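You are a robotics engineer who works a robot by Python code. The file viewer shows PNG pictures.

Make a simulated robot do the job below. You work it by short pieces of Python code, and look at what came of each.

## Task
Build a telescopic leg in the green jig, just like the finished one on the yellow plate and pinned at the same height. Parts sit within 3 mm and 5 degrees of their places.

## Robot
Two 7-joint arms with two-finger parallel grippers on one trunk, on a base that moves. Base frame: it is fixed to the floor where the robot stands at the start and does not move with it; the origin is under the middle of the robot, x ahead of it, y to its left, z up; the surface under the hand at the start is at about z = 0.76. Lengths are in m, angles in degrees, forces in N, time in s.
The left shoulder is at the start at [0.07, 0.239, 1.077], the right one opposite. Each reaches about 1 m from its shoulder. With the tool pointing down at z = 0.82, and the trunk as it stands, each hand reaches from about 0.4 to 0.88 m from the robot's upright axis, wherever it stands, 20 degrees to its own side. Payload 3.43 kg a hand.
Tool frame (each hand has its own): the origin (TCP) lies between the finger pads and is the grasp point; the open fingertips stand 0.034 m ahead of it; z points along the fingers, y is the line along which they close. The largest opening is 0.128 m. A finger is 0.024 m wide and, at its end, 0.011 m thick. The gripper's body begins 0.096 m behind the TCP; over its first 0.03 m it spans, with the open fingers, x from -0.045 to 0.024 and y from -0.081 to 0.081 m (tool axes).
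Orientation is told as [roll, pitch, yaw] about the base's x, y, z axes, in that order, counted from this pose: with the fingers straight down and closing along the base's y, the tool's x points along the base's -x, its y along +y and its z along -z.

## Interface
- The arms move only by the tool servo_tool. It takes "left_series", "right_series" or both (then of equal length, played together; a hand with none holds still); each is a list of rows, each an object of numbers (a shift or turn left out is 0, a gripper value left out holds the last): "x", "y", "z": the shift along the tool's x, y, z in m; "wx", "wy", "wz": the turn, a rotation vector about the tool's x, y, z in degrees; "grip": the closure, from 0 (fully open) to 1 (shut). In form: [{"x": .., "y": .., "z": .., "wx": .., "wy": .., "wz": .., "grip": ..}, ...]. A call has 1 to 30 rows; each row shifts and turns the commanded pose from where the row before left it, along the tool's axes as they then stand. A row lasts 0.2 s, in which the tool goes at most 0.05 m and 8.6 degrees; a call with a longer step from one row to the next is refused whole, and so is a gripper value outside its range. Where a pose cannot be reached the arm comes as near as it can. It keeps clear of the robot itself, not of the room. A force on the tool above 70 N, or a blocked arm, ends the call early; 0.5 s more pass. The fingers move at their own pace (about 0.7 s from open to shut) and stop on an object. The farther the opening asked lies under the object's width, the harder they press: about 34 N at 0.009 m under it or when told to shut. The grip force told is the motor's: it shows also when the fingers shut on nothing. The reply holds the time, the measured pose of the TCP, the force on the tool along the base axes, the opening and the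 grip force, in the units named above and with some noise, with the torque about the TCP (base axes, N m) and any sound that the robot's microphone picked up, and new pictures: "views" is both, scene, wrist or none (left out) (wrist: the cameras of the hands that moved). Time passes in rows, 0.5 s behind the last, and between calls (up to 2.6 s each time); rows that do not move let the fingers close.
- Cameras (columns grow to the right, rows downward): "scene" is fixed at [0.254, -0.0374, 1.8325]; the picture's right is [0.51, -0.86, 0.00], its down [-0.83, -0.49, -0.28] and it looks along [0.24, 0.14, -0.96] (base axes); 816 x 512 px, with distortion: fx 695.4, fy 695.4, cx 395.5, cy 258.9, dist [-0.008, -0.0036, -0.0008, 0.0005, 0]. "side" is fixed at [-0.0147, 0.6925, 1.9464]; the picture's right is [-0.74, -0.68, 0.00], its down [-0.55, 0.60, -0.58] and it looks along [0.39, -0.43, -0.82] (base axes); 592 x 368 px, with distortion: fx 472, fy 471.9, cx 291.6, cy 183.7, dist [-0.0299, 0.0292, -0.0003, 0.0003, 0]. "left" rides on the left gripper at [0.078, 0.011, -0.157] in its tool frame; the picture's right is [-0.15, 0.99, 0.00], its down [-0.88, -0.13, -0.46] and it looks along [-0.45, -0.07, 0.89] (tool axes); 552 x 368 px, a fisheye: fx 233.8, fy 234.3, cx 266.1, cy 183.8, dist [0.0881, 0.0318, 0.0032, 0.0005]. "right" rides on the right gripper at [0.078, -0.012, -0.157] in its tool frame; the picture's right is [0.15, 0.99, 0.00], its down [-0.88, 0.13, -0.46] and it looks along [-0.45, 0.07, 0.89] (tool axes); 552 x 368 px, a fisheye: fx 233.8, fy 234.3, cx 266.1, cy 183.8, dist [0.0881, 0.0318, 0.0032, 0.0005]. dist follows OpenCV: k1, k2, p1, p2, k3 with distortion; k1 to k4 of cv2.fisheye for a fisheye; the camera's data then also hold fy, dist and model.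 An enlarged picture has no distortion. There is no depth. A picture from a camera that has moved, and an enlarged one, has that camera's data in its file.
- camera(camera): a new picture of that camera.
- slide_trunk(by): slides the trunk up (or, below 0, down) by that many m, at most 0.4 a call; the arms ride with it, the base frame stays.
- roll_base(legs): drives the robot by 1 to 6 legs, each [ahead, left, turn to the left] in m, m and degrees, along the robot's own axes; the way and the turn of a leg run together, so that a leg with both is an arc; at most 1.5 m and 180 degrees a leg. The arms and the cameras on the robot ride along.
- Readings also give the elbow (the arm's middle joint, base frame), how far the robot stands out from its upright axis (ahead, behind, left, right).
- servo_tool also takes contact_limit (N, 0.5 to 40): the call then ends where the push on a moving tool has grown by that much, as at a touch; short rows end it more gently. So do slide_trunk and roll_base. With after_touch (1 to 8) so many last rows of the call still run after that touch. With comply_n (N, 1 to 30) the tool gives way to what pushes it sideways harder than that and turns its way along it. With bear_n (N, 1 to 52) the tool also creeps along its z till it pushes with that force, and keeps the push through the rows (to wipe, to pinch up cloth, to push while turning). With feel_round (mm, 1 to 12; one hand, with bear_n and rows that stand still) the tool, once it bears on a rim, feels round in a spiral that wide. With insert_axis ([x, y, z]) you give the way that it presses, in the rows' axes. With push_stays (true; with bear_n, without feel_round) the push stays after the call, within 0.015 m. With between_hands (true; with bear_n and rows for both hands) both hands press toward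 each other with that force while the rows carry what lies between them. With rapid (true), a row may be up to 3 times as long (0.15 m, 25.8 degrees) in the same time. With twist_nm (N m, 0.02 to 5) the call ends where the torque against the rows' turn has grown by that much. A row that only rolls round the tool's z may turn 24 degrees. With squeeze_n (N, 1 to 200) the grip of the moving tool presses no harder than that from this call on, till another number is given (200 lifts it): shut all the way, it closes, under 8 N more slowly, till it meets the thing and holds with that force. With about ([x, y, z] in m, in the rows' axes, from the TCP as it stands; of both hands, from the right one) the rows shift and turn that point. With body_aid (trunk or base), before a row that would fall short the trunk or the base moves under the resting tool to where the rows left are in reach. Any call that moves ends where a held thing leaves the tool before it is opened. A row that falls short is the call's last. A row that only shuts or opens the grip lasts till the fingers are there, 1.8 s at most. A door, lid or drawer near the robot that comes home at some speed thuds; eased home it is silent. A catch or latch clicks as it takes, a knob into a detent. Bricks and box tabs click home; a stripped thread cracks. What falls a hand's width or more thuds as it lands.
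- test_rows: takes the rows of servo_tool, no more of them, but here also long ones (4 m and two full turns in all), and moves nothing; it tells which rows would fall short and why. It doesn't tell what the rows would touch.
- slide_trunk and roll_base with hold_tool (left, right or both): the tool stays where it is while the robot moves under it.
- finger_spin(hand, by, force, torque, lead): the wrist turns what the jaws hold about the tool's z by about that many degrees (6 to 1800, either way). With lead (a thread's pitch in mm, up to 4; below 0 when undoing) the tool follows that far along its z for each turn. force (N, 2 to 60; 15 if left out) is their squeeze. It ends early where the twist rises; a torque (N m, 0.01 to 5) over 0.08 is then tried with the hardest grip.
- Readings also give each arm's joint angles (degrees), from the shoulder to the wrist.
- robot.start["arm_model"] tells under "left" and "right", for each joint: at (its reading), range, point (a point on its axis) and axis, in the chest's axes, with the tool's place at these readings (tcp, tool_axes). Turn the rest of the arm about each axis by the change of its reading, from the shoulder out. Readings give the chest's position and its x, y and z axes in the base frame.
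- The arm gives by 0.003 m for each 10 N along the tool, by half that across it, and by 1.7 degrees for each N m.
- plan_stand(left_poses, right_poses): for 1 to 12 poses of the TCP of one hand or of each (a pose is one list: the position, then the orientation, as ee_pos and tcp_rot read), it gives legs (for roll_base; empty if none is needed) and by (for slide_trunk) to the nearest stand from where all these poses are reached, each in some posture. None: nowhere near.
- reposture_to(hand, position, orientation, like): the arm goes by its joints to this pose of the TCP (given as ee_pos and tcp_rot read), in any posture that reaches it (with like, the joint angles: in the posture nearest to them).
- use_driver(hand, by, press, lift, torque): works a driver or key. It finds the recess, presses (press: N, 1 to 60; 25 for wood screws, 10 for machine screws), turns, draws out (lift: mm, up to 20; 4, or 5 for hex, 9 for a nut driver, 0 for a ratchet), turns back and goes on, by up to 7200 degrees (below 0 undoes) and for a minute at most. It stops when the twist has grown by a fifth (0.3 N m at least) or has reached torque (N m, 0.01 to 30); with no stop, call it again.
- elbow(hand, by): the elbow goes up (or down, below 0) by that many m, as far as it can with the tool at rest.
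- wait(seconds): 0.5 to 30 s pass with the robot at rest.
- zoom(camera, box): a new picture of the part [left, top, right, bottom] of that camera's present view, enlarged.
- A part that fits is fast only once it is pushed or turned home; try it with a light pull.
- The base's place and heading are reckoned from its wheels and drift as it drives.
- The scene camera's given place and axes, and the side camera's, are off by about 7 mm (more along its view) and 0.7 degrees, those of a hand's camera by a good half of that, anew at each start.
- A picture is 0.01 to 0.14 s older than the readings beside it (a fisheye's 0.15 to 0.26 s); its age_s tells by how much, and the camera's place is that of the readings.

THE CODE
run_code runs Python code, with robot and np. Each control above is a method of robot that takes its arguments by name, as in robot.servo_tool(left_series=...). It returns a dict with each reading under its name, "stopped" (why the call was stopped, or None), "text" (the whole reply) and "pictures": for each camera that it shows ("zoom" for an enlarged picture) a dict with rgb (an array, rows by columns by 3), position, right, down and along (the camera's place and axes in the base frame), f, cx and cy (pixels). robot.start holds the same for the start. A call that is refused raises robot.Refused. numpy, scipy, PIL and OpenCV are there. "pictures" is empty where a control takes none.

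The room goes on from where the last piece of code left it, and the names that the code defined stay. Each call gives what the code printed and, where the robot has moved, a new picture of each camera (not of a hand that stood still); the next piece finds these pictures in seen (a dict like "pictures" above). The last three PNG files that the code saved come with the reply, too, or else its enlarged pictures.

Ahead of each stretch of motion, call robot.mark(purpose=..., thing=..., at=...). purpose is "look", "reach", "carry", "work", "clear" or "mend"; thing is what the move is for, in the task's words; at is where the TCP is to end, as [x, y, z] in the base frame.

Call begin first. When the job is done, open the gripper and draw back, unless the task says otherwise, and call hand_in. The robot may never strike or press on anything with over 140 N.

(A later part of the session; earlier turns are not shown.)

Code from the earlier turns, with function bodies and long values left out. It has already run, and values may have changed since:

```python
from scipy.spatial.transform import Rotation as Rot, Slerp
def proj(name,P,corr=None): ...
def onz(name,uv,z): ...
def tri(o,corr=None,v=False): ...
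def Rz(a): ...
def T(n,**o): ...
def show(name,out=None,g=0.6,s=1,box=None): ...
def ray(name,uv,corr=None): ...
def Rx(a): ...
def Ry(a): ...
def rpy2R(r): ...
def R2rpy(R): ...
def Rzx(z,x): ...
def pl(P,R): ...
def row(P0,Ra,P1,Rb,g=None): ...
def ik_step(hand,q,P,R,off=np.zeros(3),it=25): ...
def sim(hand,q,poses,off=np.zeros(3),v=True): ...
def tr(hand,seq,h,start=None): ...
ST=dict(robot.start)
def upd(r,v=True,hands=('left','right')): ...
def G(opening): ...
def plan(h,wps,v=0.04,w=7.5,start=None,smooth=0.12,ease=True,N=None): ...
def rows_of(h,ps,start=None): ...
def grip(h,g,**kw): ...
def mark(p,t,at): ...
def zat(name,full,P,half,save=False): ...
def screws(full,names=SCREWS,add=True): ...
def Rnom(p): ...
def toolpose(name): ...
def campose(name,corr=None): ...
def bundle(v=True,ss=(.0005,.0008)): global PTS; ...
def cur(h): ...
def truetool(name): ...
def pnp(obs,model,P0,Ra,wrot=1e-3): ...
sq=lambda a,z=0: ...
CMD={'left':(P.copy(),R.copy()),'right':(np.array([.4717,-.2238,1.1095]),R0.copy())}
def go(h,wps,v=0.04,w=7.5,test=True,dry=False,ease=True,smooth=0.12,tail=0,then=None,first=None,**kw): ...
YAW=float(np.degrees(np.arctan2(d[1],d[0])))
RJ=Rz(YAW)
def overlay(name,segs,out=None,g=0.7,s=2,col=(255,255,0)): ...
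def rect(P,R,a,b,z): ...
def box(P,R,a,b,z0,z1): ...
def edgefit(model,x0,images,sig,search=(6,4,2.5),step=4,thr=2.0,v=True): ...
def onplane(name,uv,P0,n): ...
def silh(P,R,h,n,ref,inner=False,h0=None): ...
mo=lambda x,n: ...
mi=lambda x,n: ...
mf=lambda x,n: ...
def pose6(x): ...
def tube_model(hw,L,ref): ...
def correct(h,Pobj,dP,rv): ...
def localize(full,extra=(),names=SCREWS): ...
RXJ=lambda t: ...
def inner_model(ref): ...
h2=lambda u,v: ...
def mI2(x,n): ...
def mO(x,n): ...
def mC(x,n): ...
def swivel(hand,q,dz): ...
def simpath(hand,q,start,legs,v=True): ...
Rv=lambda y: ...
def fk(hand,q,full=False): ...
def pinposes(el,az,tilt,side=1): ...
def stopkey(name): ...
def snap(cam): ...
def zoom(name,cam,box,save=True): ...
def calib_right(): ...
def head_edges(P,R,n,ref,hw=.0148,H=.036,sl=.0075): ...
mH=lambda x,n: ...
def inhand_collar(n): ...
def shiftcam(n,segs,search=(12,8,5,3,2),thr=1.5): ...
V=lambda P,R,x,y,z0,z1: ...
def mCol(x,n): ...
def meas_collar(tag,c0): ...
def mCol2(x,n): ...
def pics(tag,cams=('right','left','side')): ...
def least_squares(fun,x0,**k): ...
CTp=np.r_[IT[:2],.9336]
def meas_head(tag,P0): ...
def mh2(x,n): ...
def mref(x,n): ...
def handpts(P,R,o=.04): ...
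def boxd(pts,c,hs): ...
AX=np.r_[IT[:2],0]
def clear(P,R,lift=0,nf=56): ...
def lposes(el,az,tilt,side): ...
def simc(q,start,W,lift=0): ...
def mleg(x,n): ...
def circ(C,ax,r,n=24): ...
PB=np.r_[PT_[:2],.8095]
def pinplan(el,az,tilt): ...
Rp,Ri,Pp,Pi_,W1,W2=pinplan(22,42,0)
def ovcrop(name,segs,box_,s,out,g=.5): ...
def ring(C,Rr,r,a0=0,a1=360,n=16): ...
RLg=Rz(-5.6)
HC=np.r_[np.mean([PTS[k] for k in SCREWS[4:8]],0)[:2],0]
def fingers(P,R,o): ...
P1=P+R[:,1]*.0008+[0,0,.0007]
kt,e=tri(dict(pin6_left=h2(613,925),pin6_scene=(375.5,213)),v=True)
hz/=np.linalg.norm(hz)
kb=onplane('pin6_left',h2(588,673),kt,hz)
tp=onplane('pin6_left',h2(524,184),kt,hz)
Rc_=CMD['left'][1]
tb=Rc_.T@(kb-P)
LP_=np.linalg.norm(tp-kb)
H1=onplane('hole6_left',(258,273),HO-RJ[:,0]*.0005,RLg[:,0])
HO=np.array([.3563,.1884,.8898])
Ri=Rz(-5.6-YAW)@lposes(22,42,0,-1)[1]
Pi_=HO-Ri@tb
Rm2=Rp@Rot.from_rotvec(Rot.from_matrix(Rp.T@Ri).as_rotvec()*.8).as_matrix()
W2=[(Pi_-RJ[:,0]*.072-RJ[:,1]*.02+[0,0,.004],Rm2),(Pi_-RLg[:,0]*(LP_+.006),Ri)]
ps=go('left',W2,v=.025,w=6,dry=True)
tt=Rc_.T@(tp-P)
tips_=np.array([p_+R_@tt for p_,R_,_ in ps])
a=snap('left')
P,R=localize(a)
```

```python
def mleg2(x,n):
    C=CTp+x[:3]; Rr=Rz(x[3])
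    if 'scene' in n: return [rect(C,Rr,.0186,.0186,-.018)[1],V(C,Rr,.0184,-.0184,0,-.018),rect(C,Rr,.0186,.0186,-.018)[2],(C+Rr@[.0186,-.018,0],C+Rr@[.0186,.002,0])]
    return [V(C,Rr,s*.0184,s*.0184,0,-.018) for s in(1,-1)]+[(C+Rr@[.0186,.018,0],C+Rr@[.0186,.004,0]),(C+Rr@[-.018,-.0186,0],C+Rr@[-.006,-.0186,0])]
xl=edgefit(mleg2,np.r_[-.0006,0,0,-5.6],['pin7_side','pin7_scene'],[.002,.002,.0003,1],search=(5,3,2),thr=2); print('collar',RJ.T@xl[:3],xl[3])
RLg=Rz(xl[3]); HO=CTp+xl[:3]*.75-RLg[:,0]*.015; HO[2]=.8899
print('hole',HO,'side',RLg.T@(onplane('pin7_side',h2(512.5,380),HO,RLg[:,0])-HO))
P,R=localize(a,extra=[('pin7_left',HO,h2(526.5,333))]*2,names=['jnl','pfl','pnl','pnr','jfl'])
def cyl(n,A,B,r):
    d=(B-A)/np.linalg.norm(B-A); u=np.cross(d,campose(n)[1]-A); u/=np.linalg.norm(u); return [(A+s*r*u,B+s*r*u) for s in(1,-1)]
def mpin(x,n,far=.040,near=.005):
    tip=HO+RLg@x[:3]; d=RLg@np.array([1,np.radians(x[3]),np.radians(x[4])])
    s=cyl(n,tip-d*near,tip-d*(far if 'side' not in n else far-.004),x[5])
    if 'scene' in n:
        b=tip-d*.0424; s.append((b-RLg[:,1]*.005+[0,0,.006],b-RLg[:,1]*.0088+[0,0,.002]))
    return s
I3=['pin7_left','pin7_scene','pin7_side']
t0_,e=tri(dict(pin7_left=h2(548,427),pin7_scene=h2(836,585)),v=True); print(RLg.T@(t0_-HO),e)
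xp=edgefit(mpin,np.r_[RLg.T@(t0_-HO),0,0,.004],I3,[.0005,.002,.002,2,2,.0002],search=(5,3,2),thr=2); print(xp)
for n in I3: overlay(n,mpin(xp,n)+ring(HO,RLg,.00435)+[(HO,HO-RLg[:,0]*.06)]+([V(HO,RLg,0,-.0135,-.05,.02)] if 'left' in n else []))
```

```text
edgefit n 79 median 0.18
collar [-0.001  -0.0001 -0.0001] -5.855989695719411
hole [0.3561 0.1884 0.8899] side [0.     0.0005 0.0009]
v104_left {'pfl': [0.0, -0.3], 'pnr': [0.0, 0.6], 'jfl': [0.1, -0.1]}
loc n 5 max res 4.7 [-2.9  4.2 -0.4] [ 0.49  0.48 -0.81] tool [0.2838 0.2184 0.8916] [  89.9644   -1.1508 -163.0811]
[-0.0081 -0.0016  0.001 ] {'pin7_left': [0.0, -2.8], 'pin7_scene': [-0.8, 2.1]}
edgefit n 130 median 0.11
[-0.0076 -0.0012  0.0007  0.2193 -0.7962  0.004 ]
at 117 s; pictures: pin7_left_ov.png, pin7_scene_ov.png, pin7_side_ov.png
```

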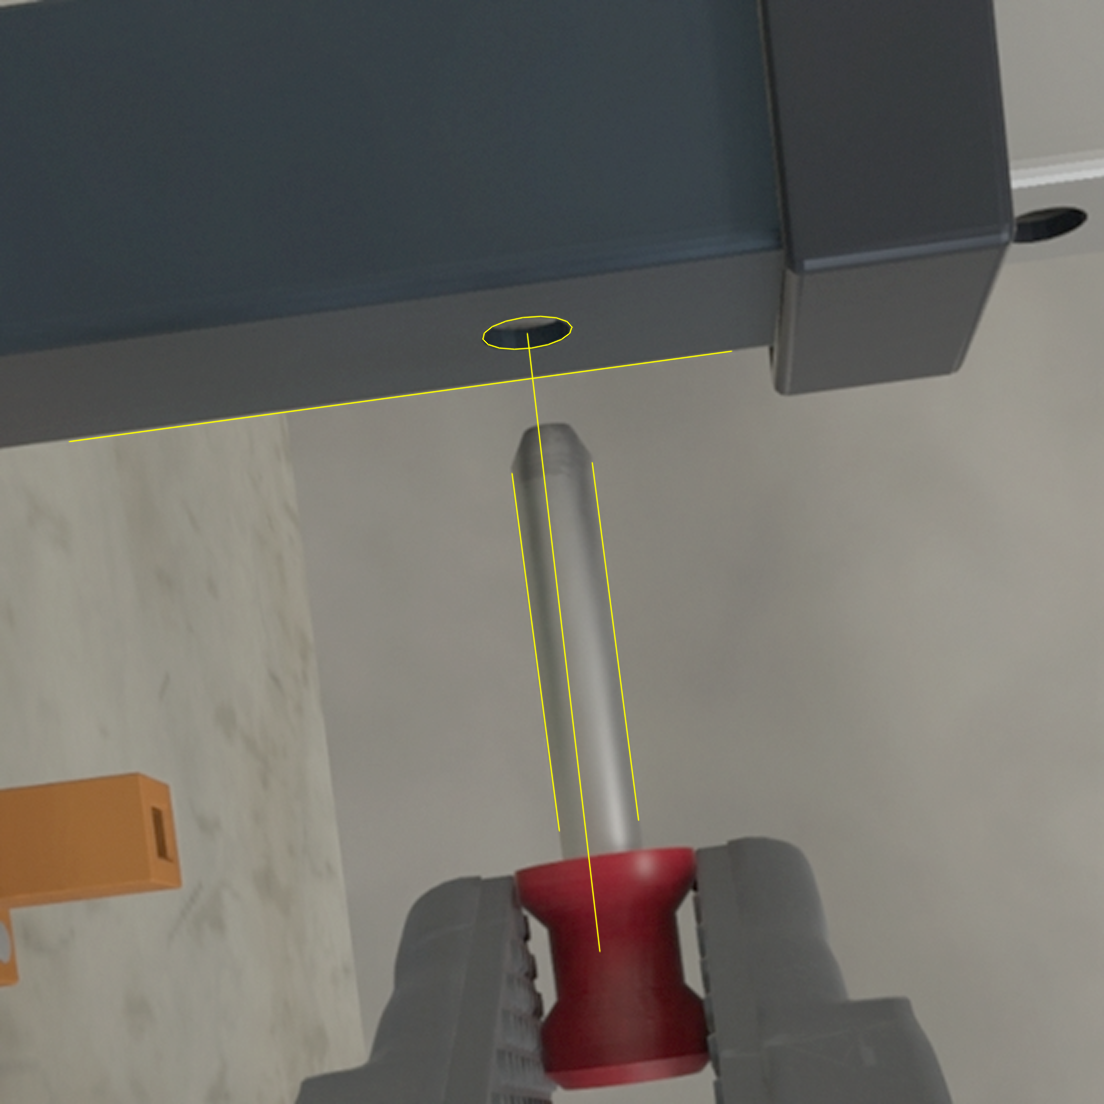

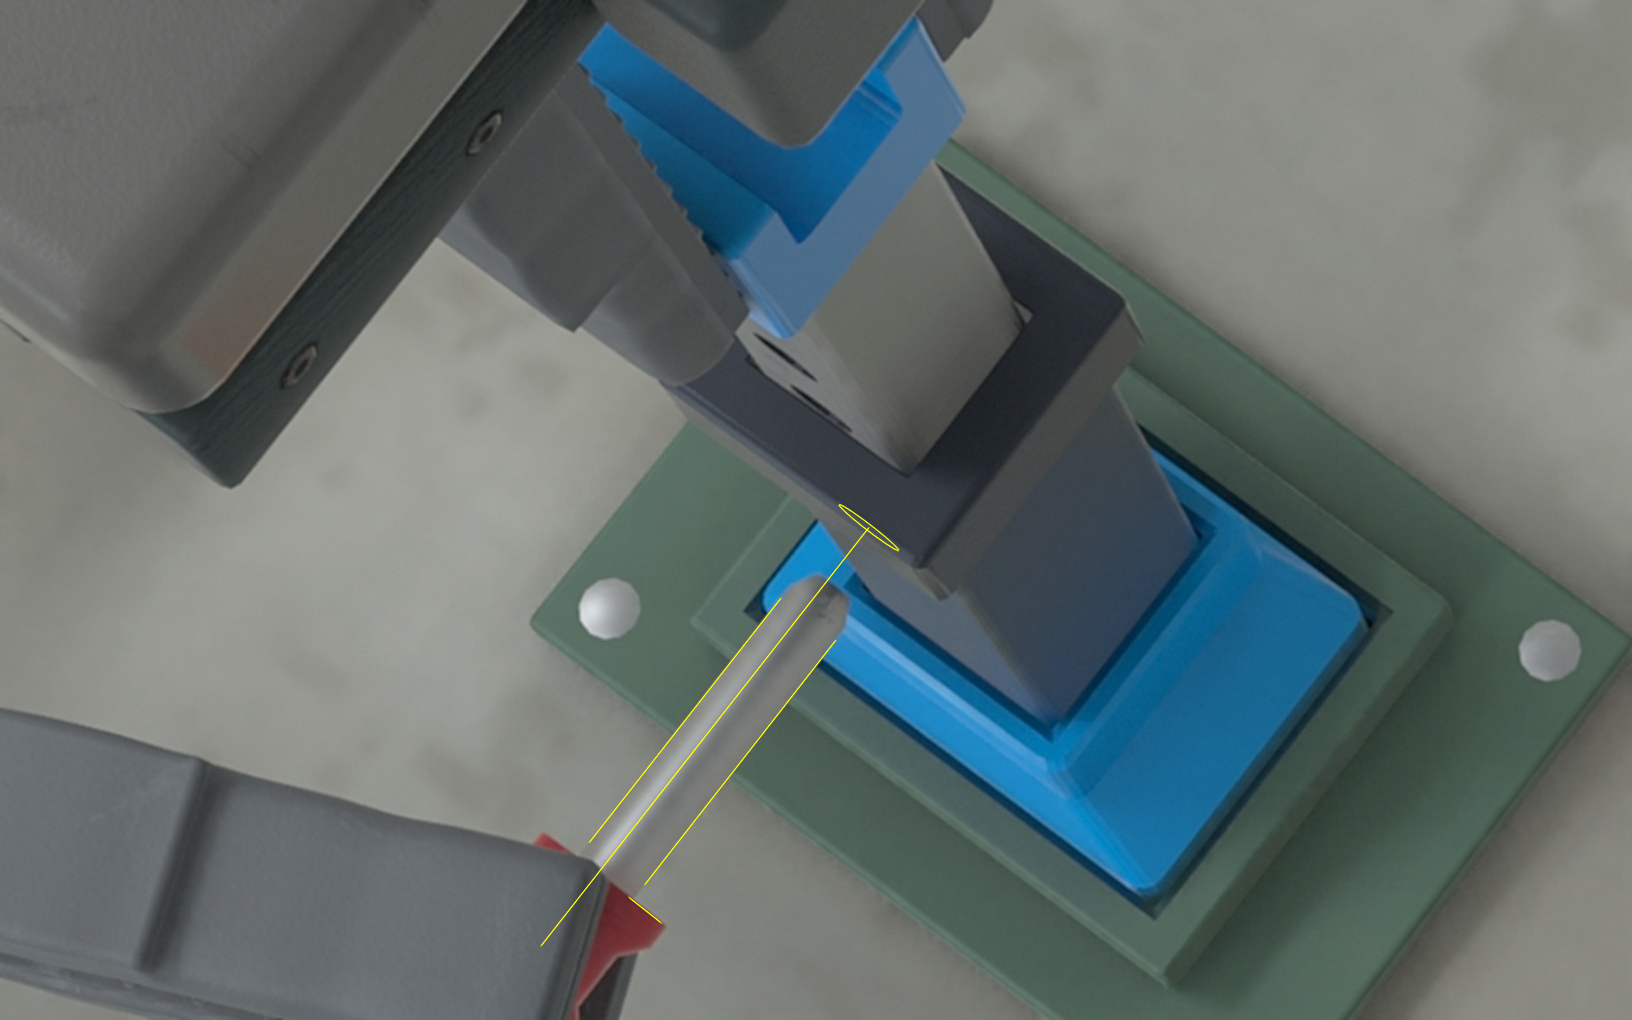

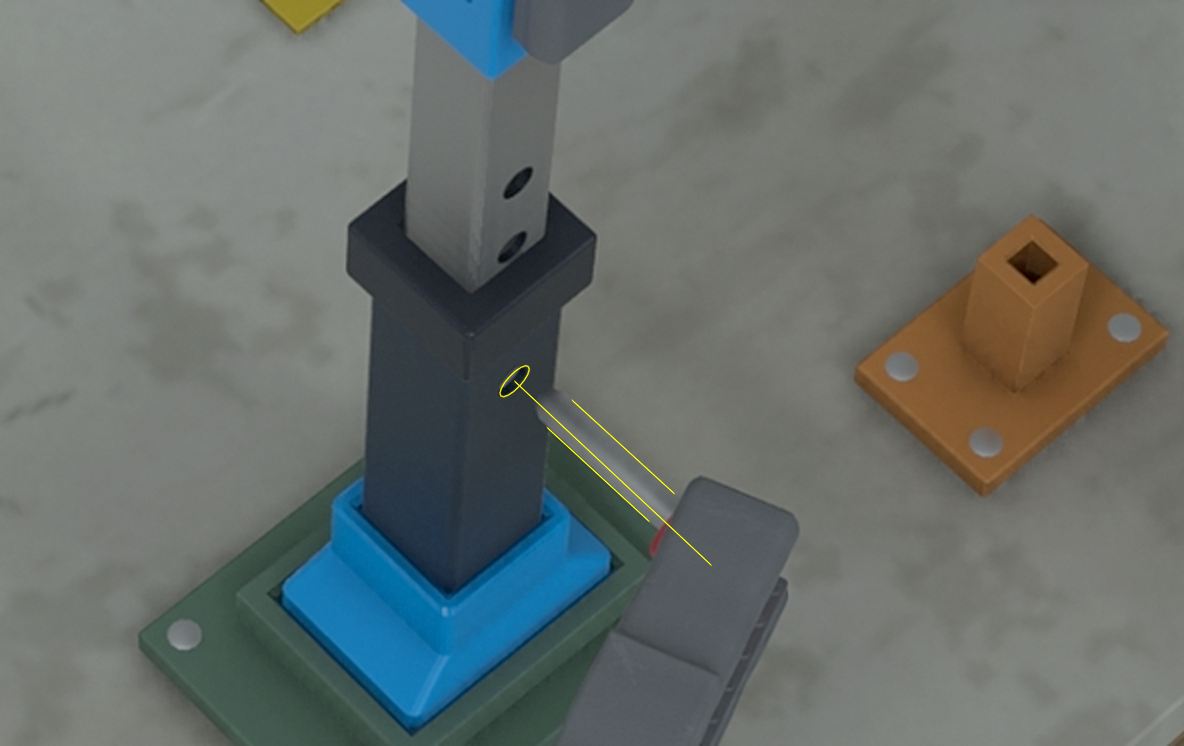

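```python
tip=HO+RLg@xp[:3]; Rc_=CMD['left'][1]; CMD['left']=(tip-Rc_@tt,Rc_)
P1,R1=correct('left',tip,RLg@[.0058,.0012,-.0007],RLg@[0,-.9,-.2])
go('left',[(P1,R1)],v=.002,contact_limit=4)
def meas_pin(tag,x0):
    a=snap('left'); ns=[f'{tag}_{c}' for c in('left','scene','side')]
    zat(ns[0],a,HO-RLg[:,0]*.02,60); zoom(ns[1],'scene',[250,270,335,355],False); zoom(ns[2],'side',[295,190,357,252],False)
    localize(a,names=['jnl','pfl','pnl','pnr','jfl'])
    shiftcam(ns[0],ring(HO,RLg,.0044,n=8)+[V(HO,RLg,0,-.0135,-.05,-.008)],search=(6,4,2.5))
    x=edgefit(mpin,np.r_[x0,0,0,0,0,.004],ns,[.001,.002,.002,2,2,.0002],search=(7,5,3,2),thr=2); print(x)
    for n in ns: overlay(n,mpin(x,n)+ring(HO,RLg,.00435)+[(HO,HO-RLg[:,0]*.06)])
    return x
xp=meas_pin('pin8',-.002)
```

```text
time_s: 118.2
left_ee_pos: [0.292, 0.2182, 0.8911]
left_tcp_rot: [90.0, 0.4, -163.5]
left_contact_force: [0.3, -0.4, -0.4]
left_torque: [0.02, 0.01, 0.0]
left_opening: 0.0169
left_grip_force: 34.0
left_joint angles: [-19.9, 61.4, -36.3, 109.3, -11.7, 45.0, -54.3]
left_elbow: [0.02, 0.6076, 1.1079]
left joints allow a turn about the tool's z of: [170.0, -280.0]
robot x, y, heading: [0.0001, 0.0034, 0.1]
chest position: [0.0035, 0.0033, 1.3247]
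rows 6 stopped None at [0.2933 0.2188 0.8916] off mm [ 2.3 -0.7  2.9] deg [0.13 0.36 0.29]
v107_left {'pfl': [2.0, -4.2], 'pnr': [1.7, -3.7], 'jfl': [2.9, -2.7]}
loc n 3 max res 1.3 [-1.2  1.6 -0.5] [-0.02  0.06 -0.19] tool [0.2919 0.2197 0.8904] [  90.0827    0.3325 -163.5212]
edgefit n 45 median 0.1
pin8_left cam shift [-0.4 -0.   0.6]
edgefit n 108 median 0.15
[-0.0012  0.0006 -0.0002  0.2742 -0.0183  0.0039]
at 118 s; pictures: scene, left, side, pin8_left_ov.png, pin8_scene_ov.png, pin8_side_ov.png
```

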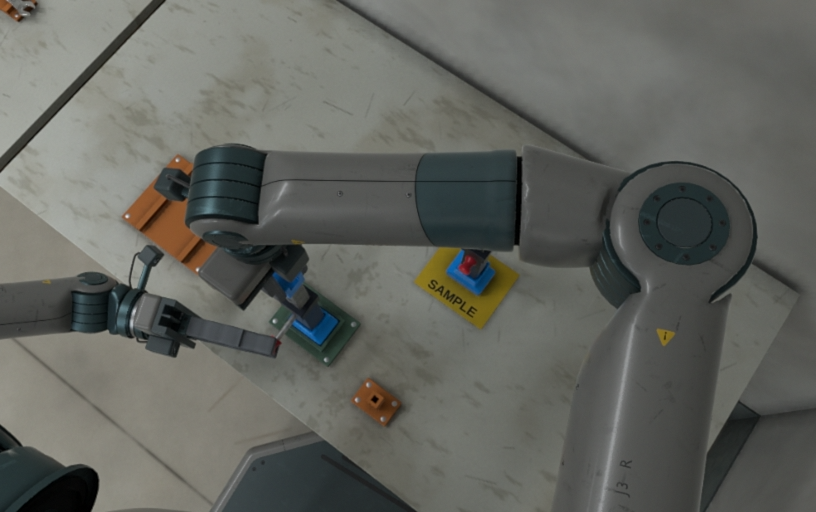

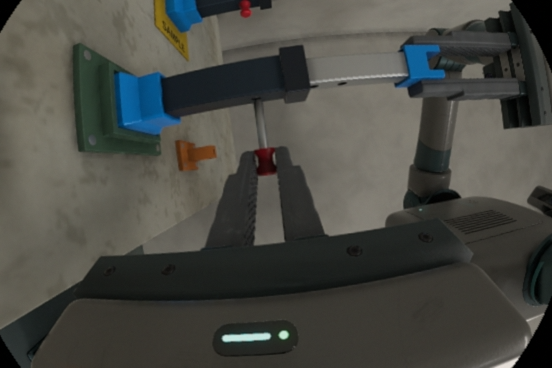

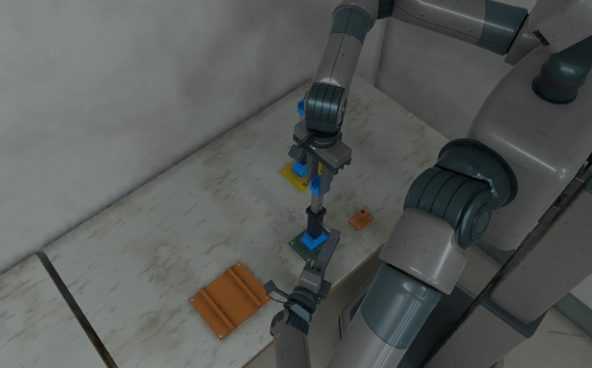

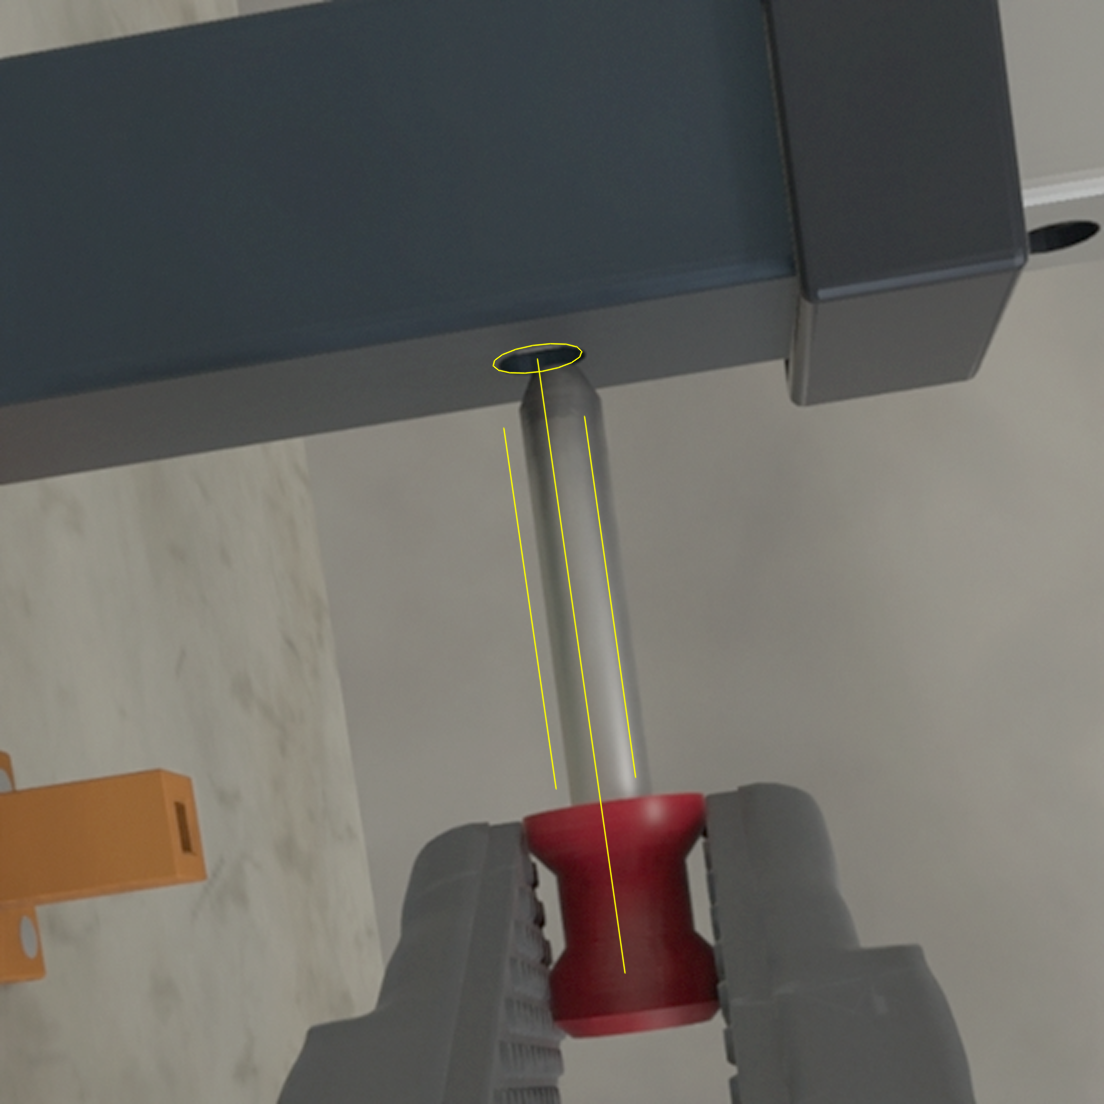

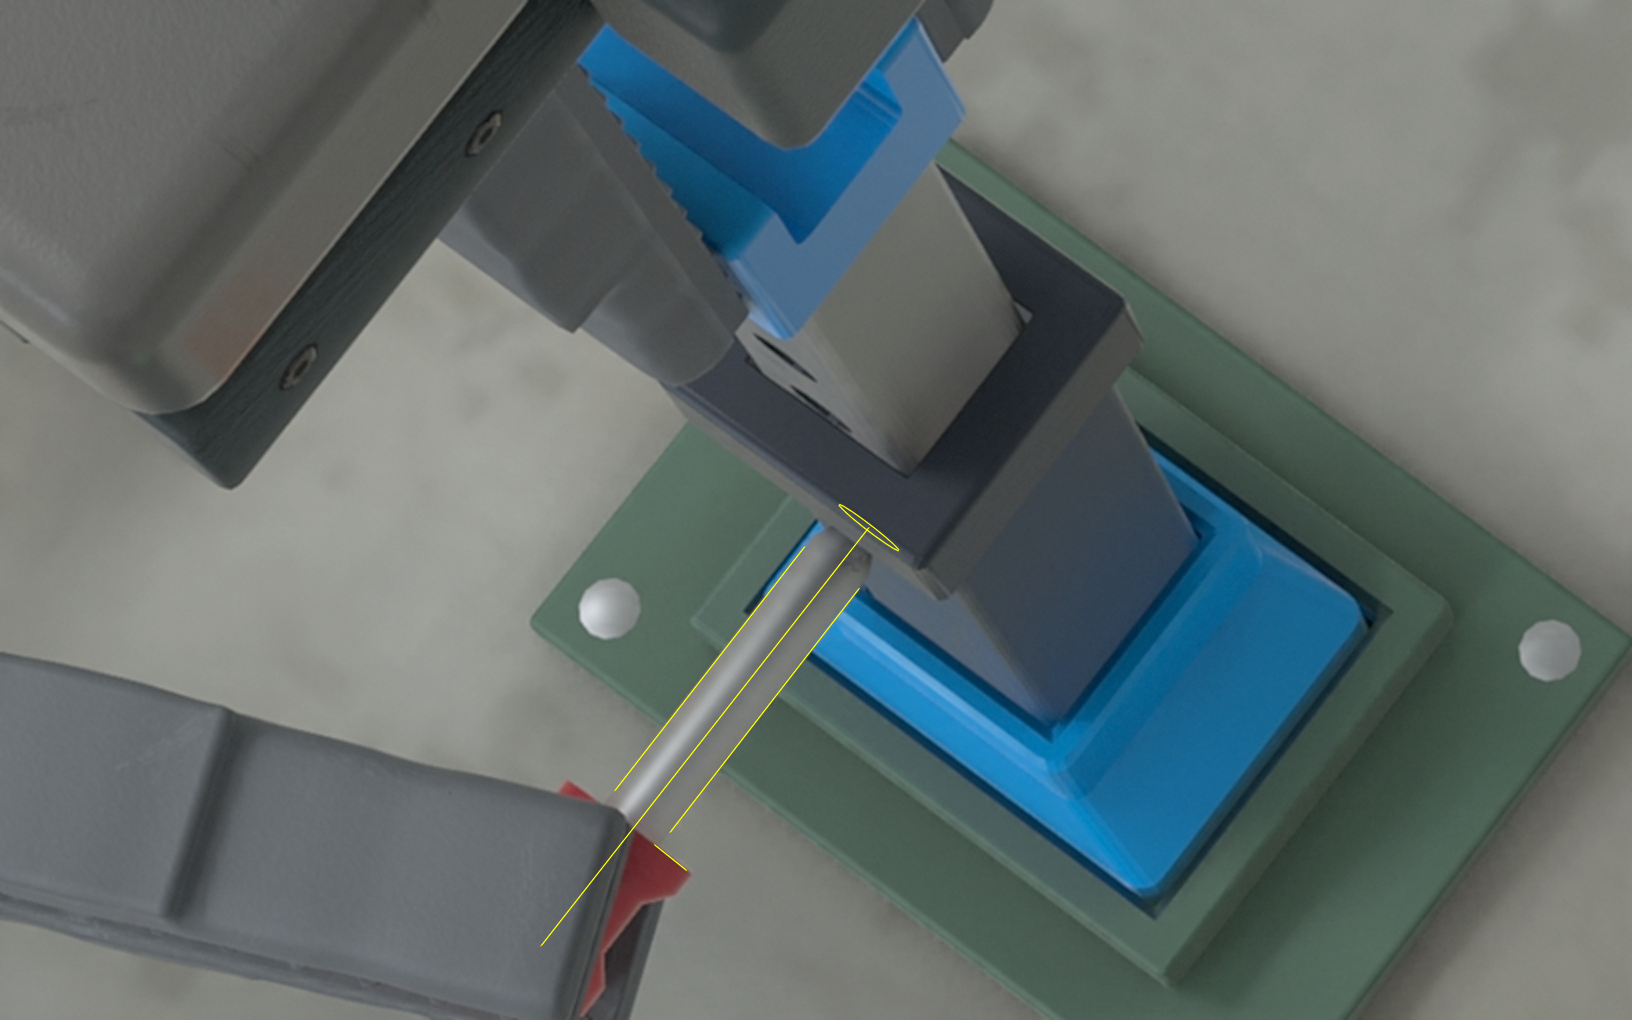

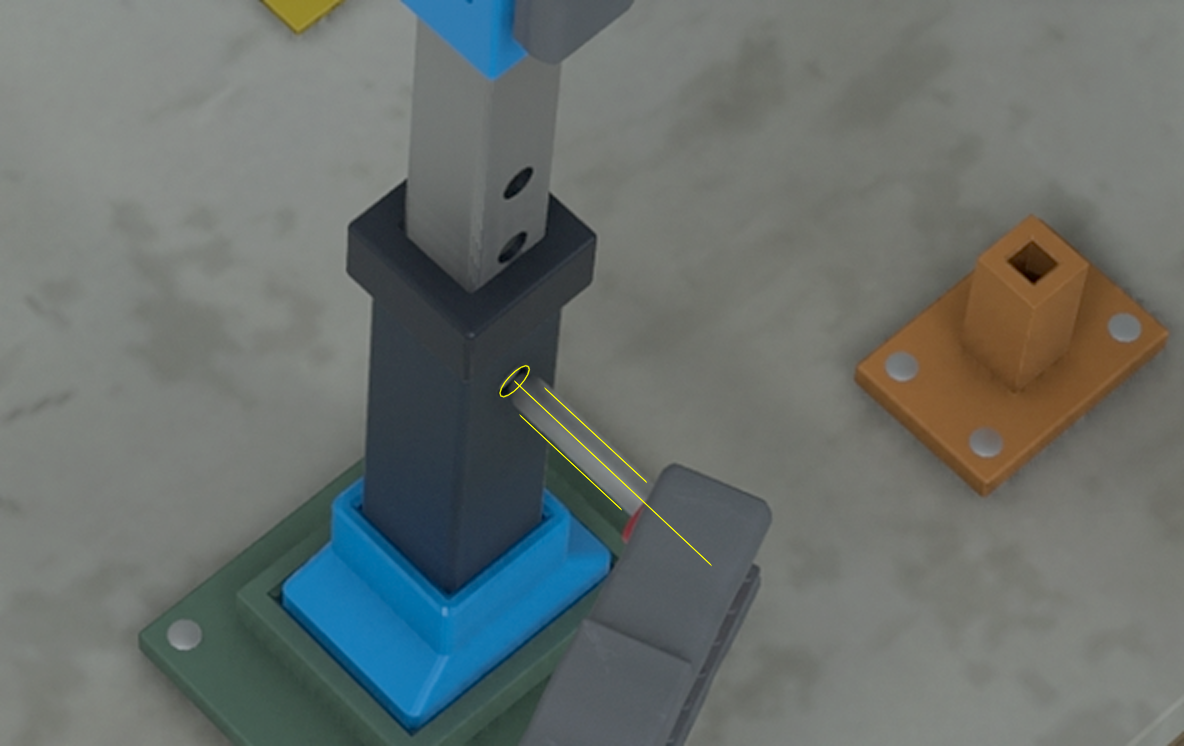

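```python
xp=edgefit(mpin,np.r_[-.0012,.0002,.0015,0.2,.5,.004],['pin8_left','pin8_scene','pin8_side'],[.001,.002,.002,2,2,.0002],search=(4,3,2),thr=2); print(xp)
P,R=CMD['left']; P1=P+RLg@[.001,-xp[1]*.7,-xp[2]]
go('left',[(P1,R),(P1+RLg[:,0]*.003,R)],v=.002,contact_limit=4)
xp=meas_pin('pin9',.0028)
```

```text
edgefit n 140 median 0.12
[-0.0012  0.0003  0.0015  0.2725  0.5021  0.004 ]
time_s: 119.6
left_ee_pos: [0.2968, 0.2174, 0.8895]
left_tcp_rot: [90.3, 0.8, -163.4]
left_contact_force: [-0.7, -0.2, 0.6]
left_torque: [0.02, 0.0, -0.02]
left_opening: 0.0169
left_grip_force: 33.9
left_joint angles: [-19.2, 60.8, -36.5, 108.6, -12.1, 45.5, -54.2]
left_elbow: [0.0213, 0.6074, 1.103]
left joints allow a turn about the tool's z of: [170.0, -280.0]
robot x, y, heading: [0.0001, 0.0034, 0.1]
chest position: [0.0034, 0.0032, 1.3247]
rows 5 stopped None at [0.2961 0.218  0.8904] off mm [ 1.2 -0.9  3.2] deg [-0.13 -0.02  0.2 ]
v110_left {'pfl': [1.4, -5.7], 'pnr': [0.8, -5.5], 'jfl': [2.7, -3.5]}
loc n 3 max res 1.2 [-1.6  1.5 -0.7] [ 0.05  0.02 -0.18] tool [0.2952 0.219  0.8887] [  90.4121    0.6441 -163.5355]
edgefit n 45 median 0.13
pin9_left cam shift [-0.3  0.   0.4]
edgefit n 143 median 0.11
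[ 0.0023 -0.0003  0.0002  0.0845  0.9253  0.004 ]
at 120 s; pictures: scene, left, side, pin9_left_ov.png, pin9_scene_ov.png, pin9_side_ov.png
```

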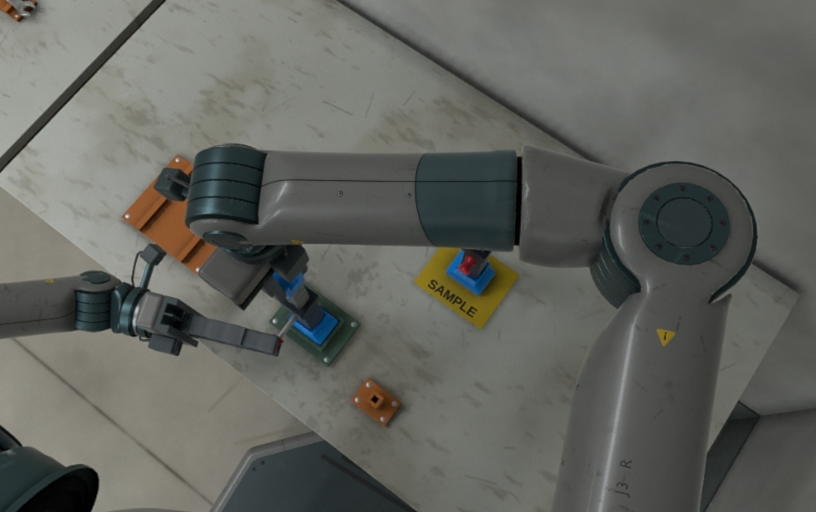

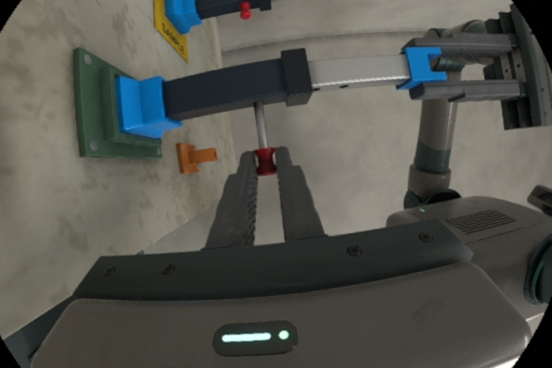

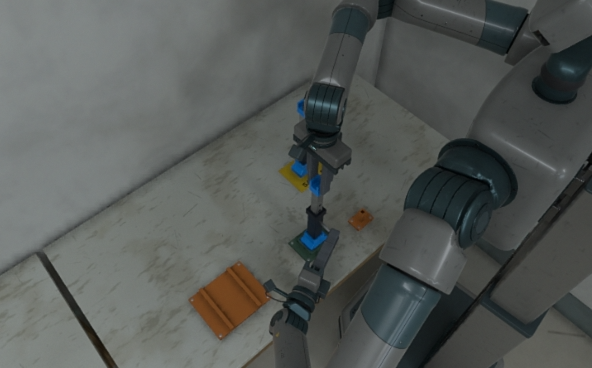

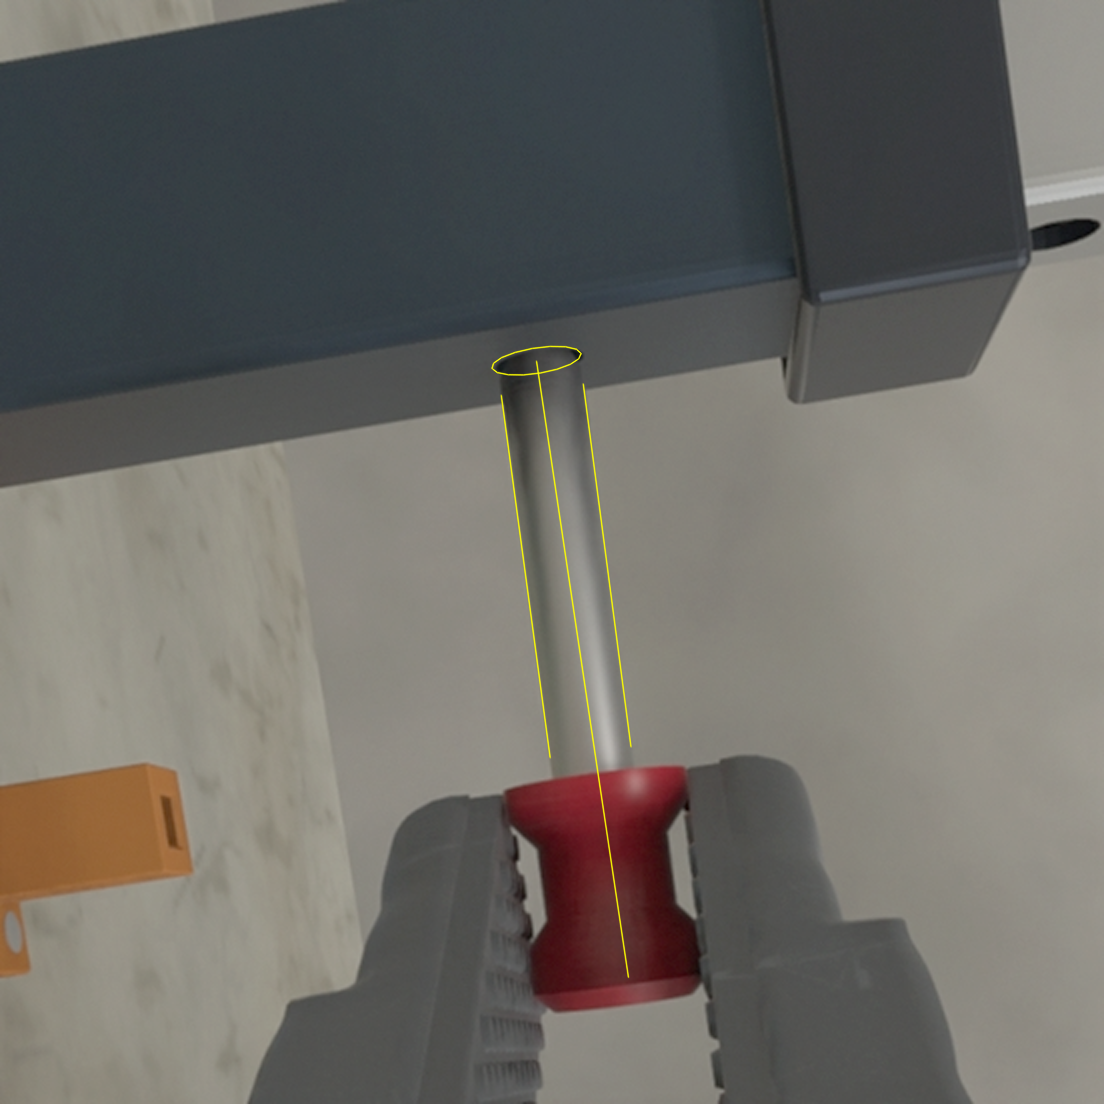

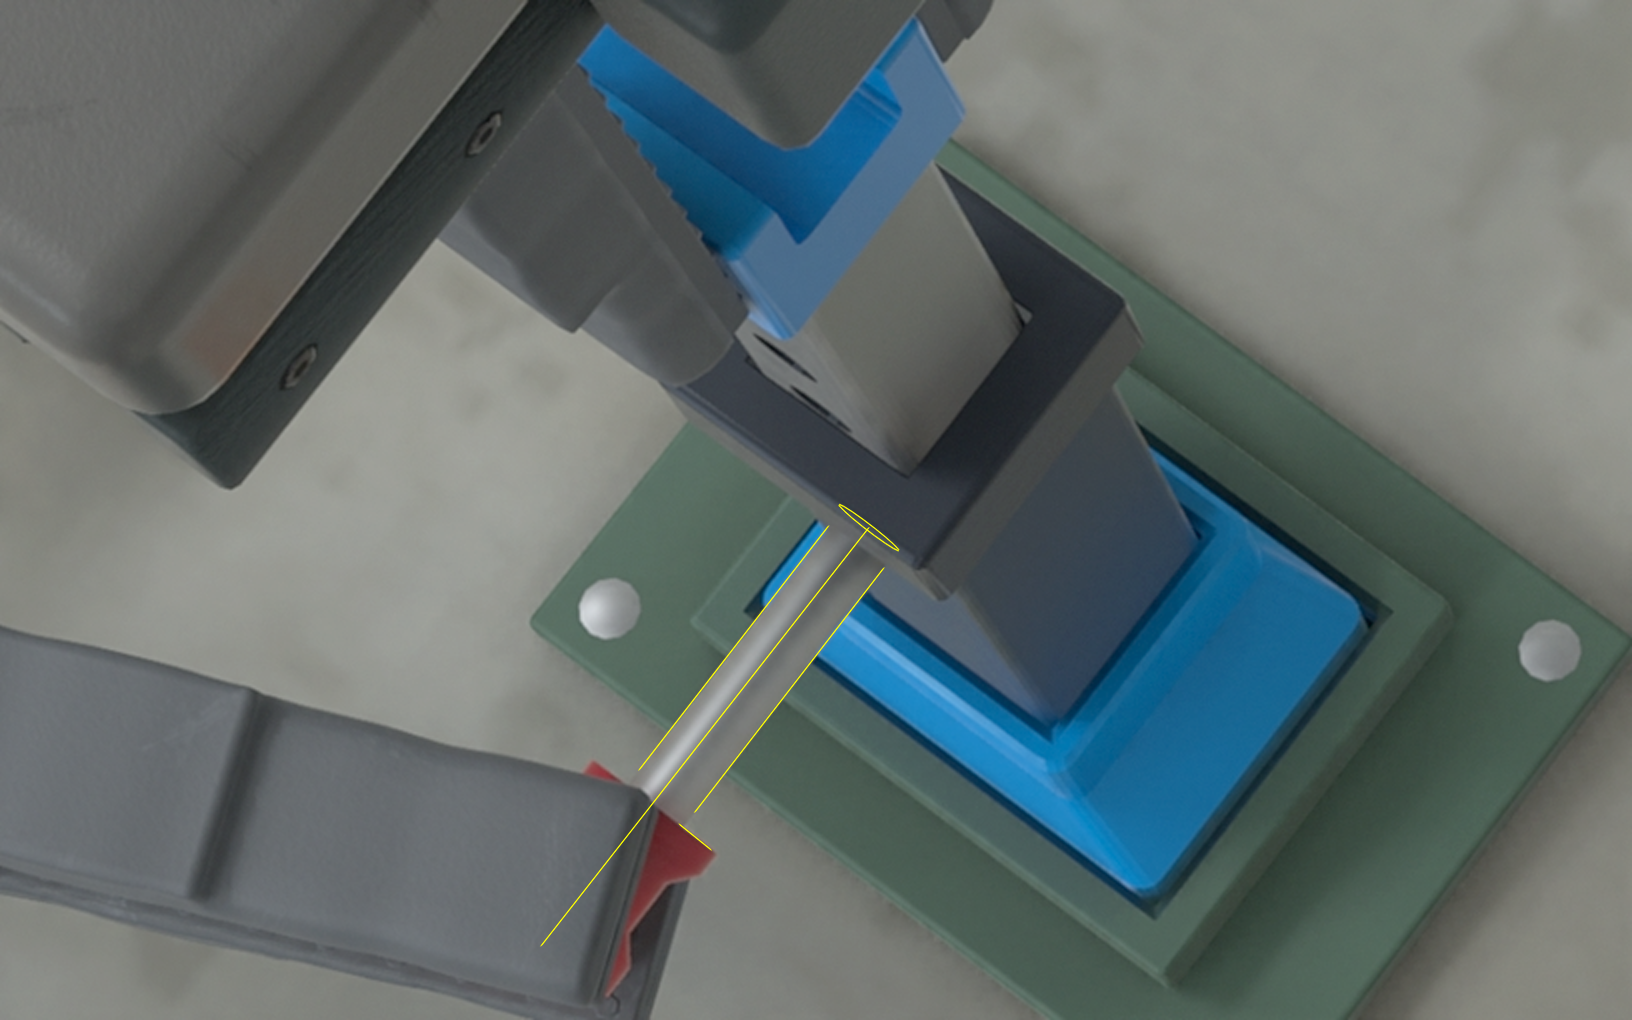

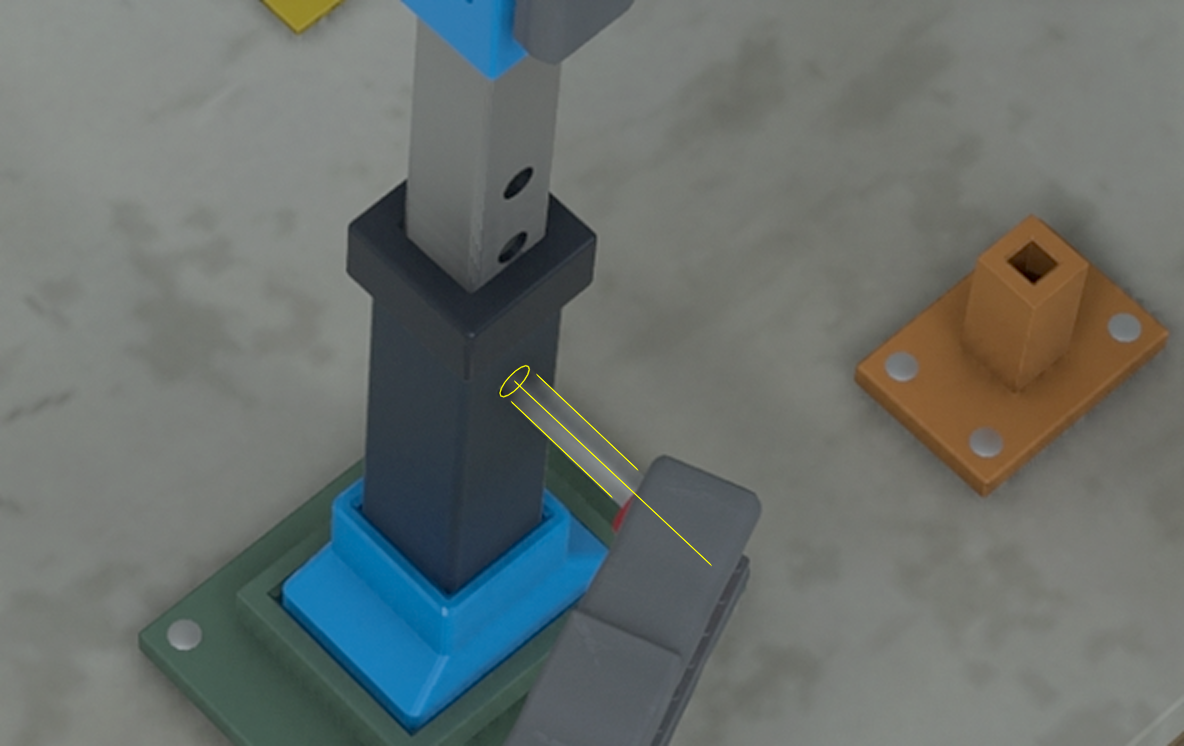

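```python
import inspect
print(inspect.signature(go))
ax=RLg[:,0]
tip=HO+RLg@xp[:3]
P1,R1=correct('left',tip,ax*.004+RLg[:,1]*.0002,RLg[:,1]*.5)
d=ax+np.array([0,0,.004])
P2=P1+d*.034
mark('work','red pin',P2)
Pstart=cur('left')[0].copy()
r=go('left',[(P1,R1),(P2,R1)],v=.002,contact_limit=8,tail=2)
print((cur('left')[0]-Pstart)@RLg, r['right_contact_force'], r.get('heard'))
```

```text
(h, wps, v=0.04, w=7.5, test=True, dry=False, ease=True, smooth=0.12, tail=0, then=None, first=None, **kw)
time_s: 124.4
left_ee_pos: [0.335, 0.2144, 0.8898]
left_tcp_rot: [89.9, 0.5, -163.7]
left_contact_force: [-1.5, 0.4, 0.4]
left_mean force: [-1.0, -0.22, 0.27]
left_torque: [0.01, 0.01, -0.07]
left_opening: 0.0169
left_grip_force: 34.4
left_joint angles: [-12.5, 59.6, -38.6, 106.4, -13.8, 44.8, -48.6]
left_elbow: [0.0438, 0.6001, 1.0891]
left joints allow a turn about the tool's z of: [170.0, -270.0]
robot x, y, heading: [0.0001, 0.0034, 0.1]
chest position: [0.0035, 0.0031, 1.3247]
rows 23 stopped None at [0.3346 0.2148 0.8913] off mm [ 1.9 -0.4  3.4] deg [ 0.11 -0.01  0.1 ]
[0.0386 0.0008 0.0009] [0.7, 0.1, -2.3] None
at 124 s; pictures: scene, left, side
```

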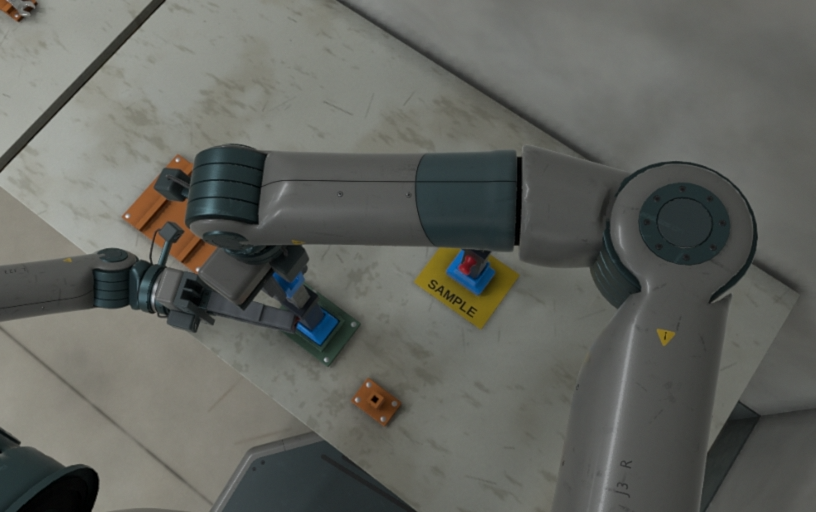

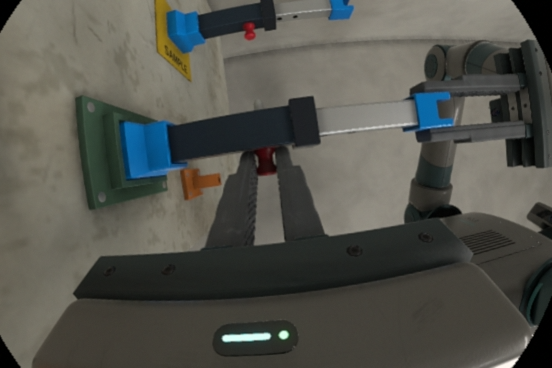

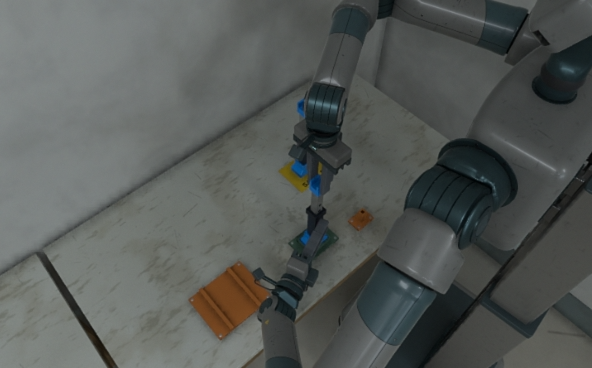

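```python
zoom('p9_left','left',[215,90,315,190],False); show('p9_left',g=.5,s=1.5)
zoom('p9_side','side',[295,190,357,252],False); show('p9_side',g=.5,s=1.5)
zoom('p9_scene','scene',[262,275,347,360],False); show('p9_scene',g=.5,s=1.5)
```

```text
at 124 s; pictures: p9_left.png, p9_side.png, p9_scene.png
```

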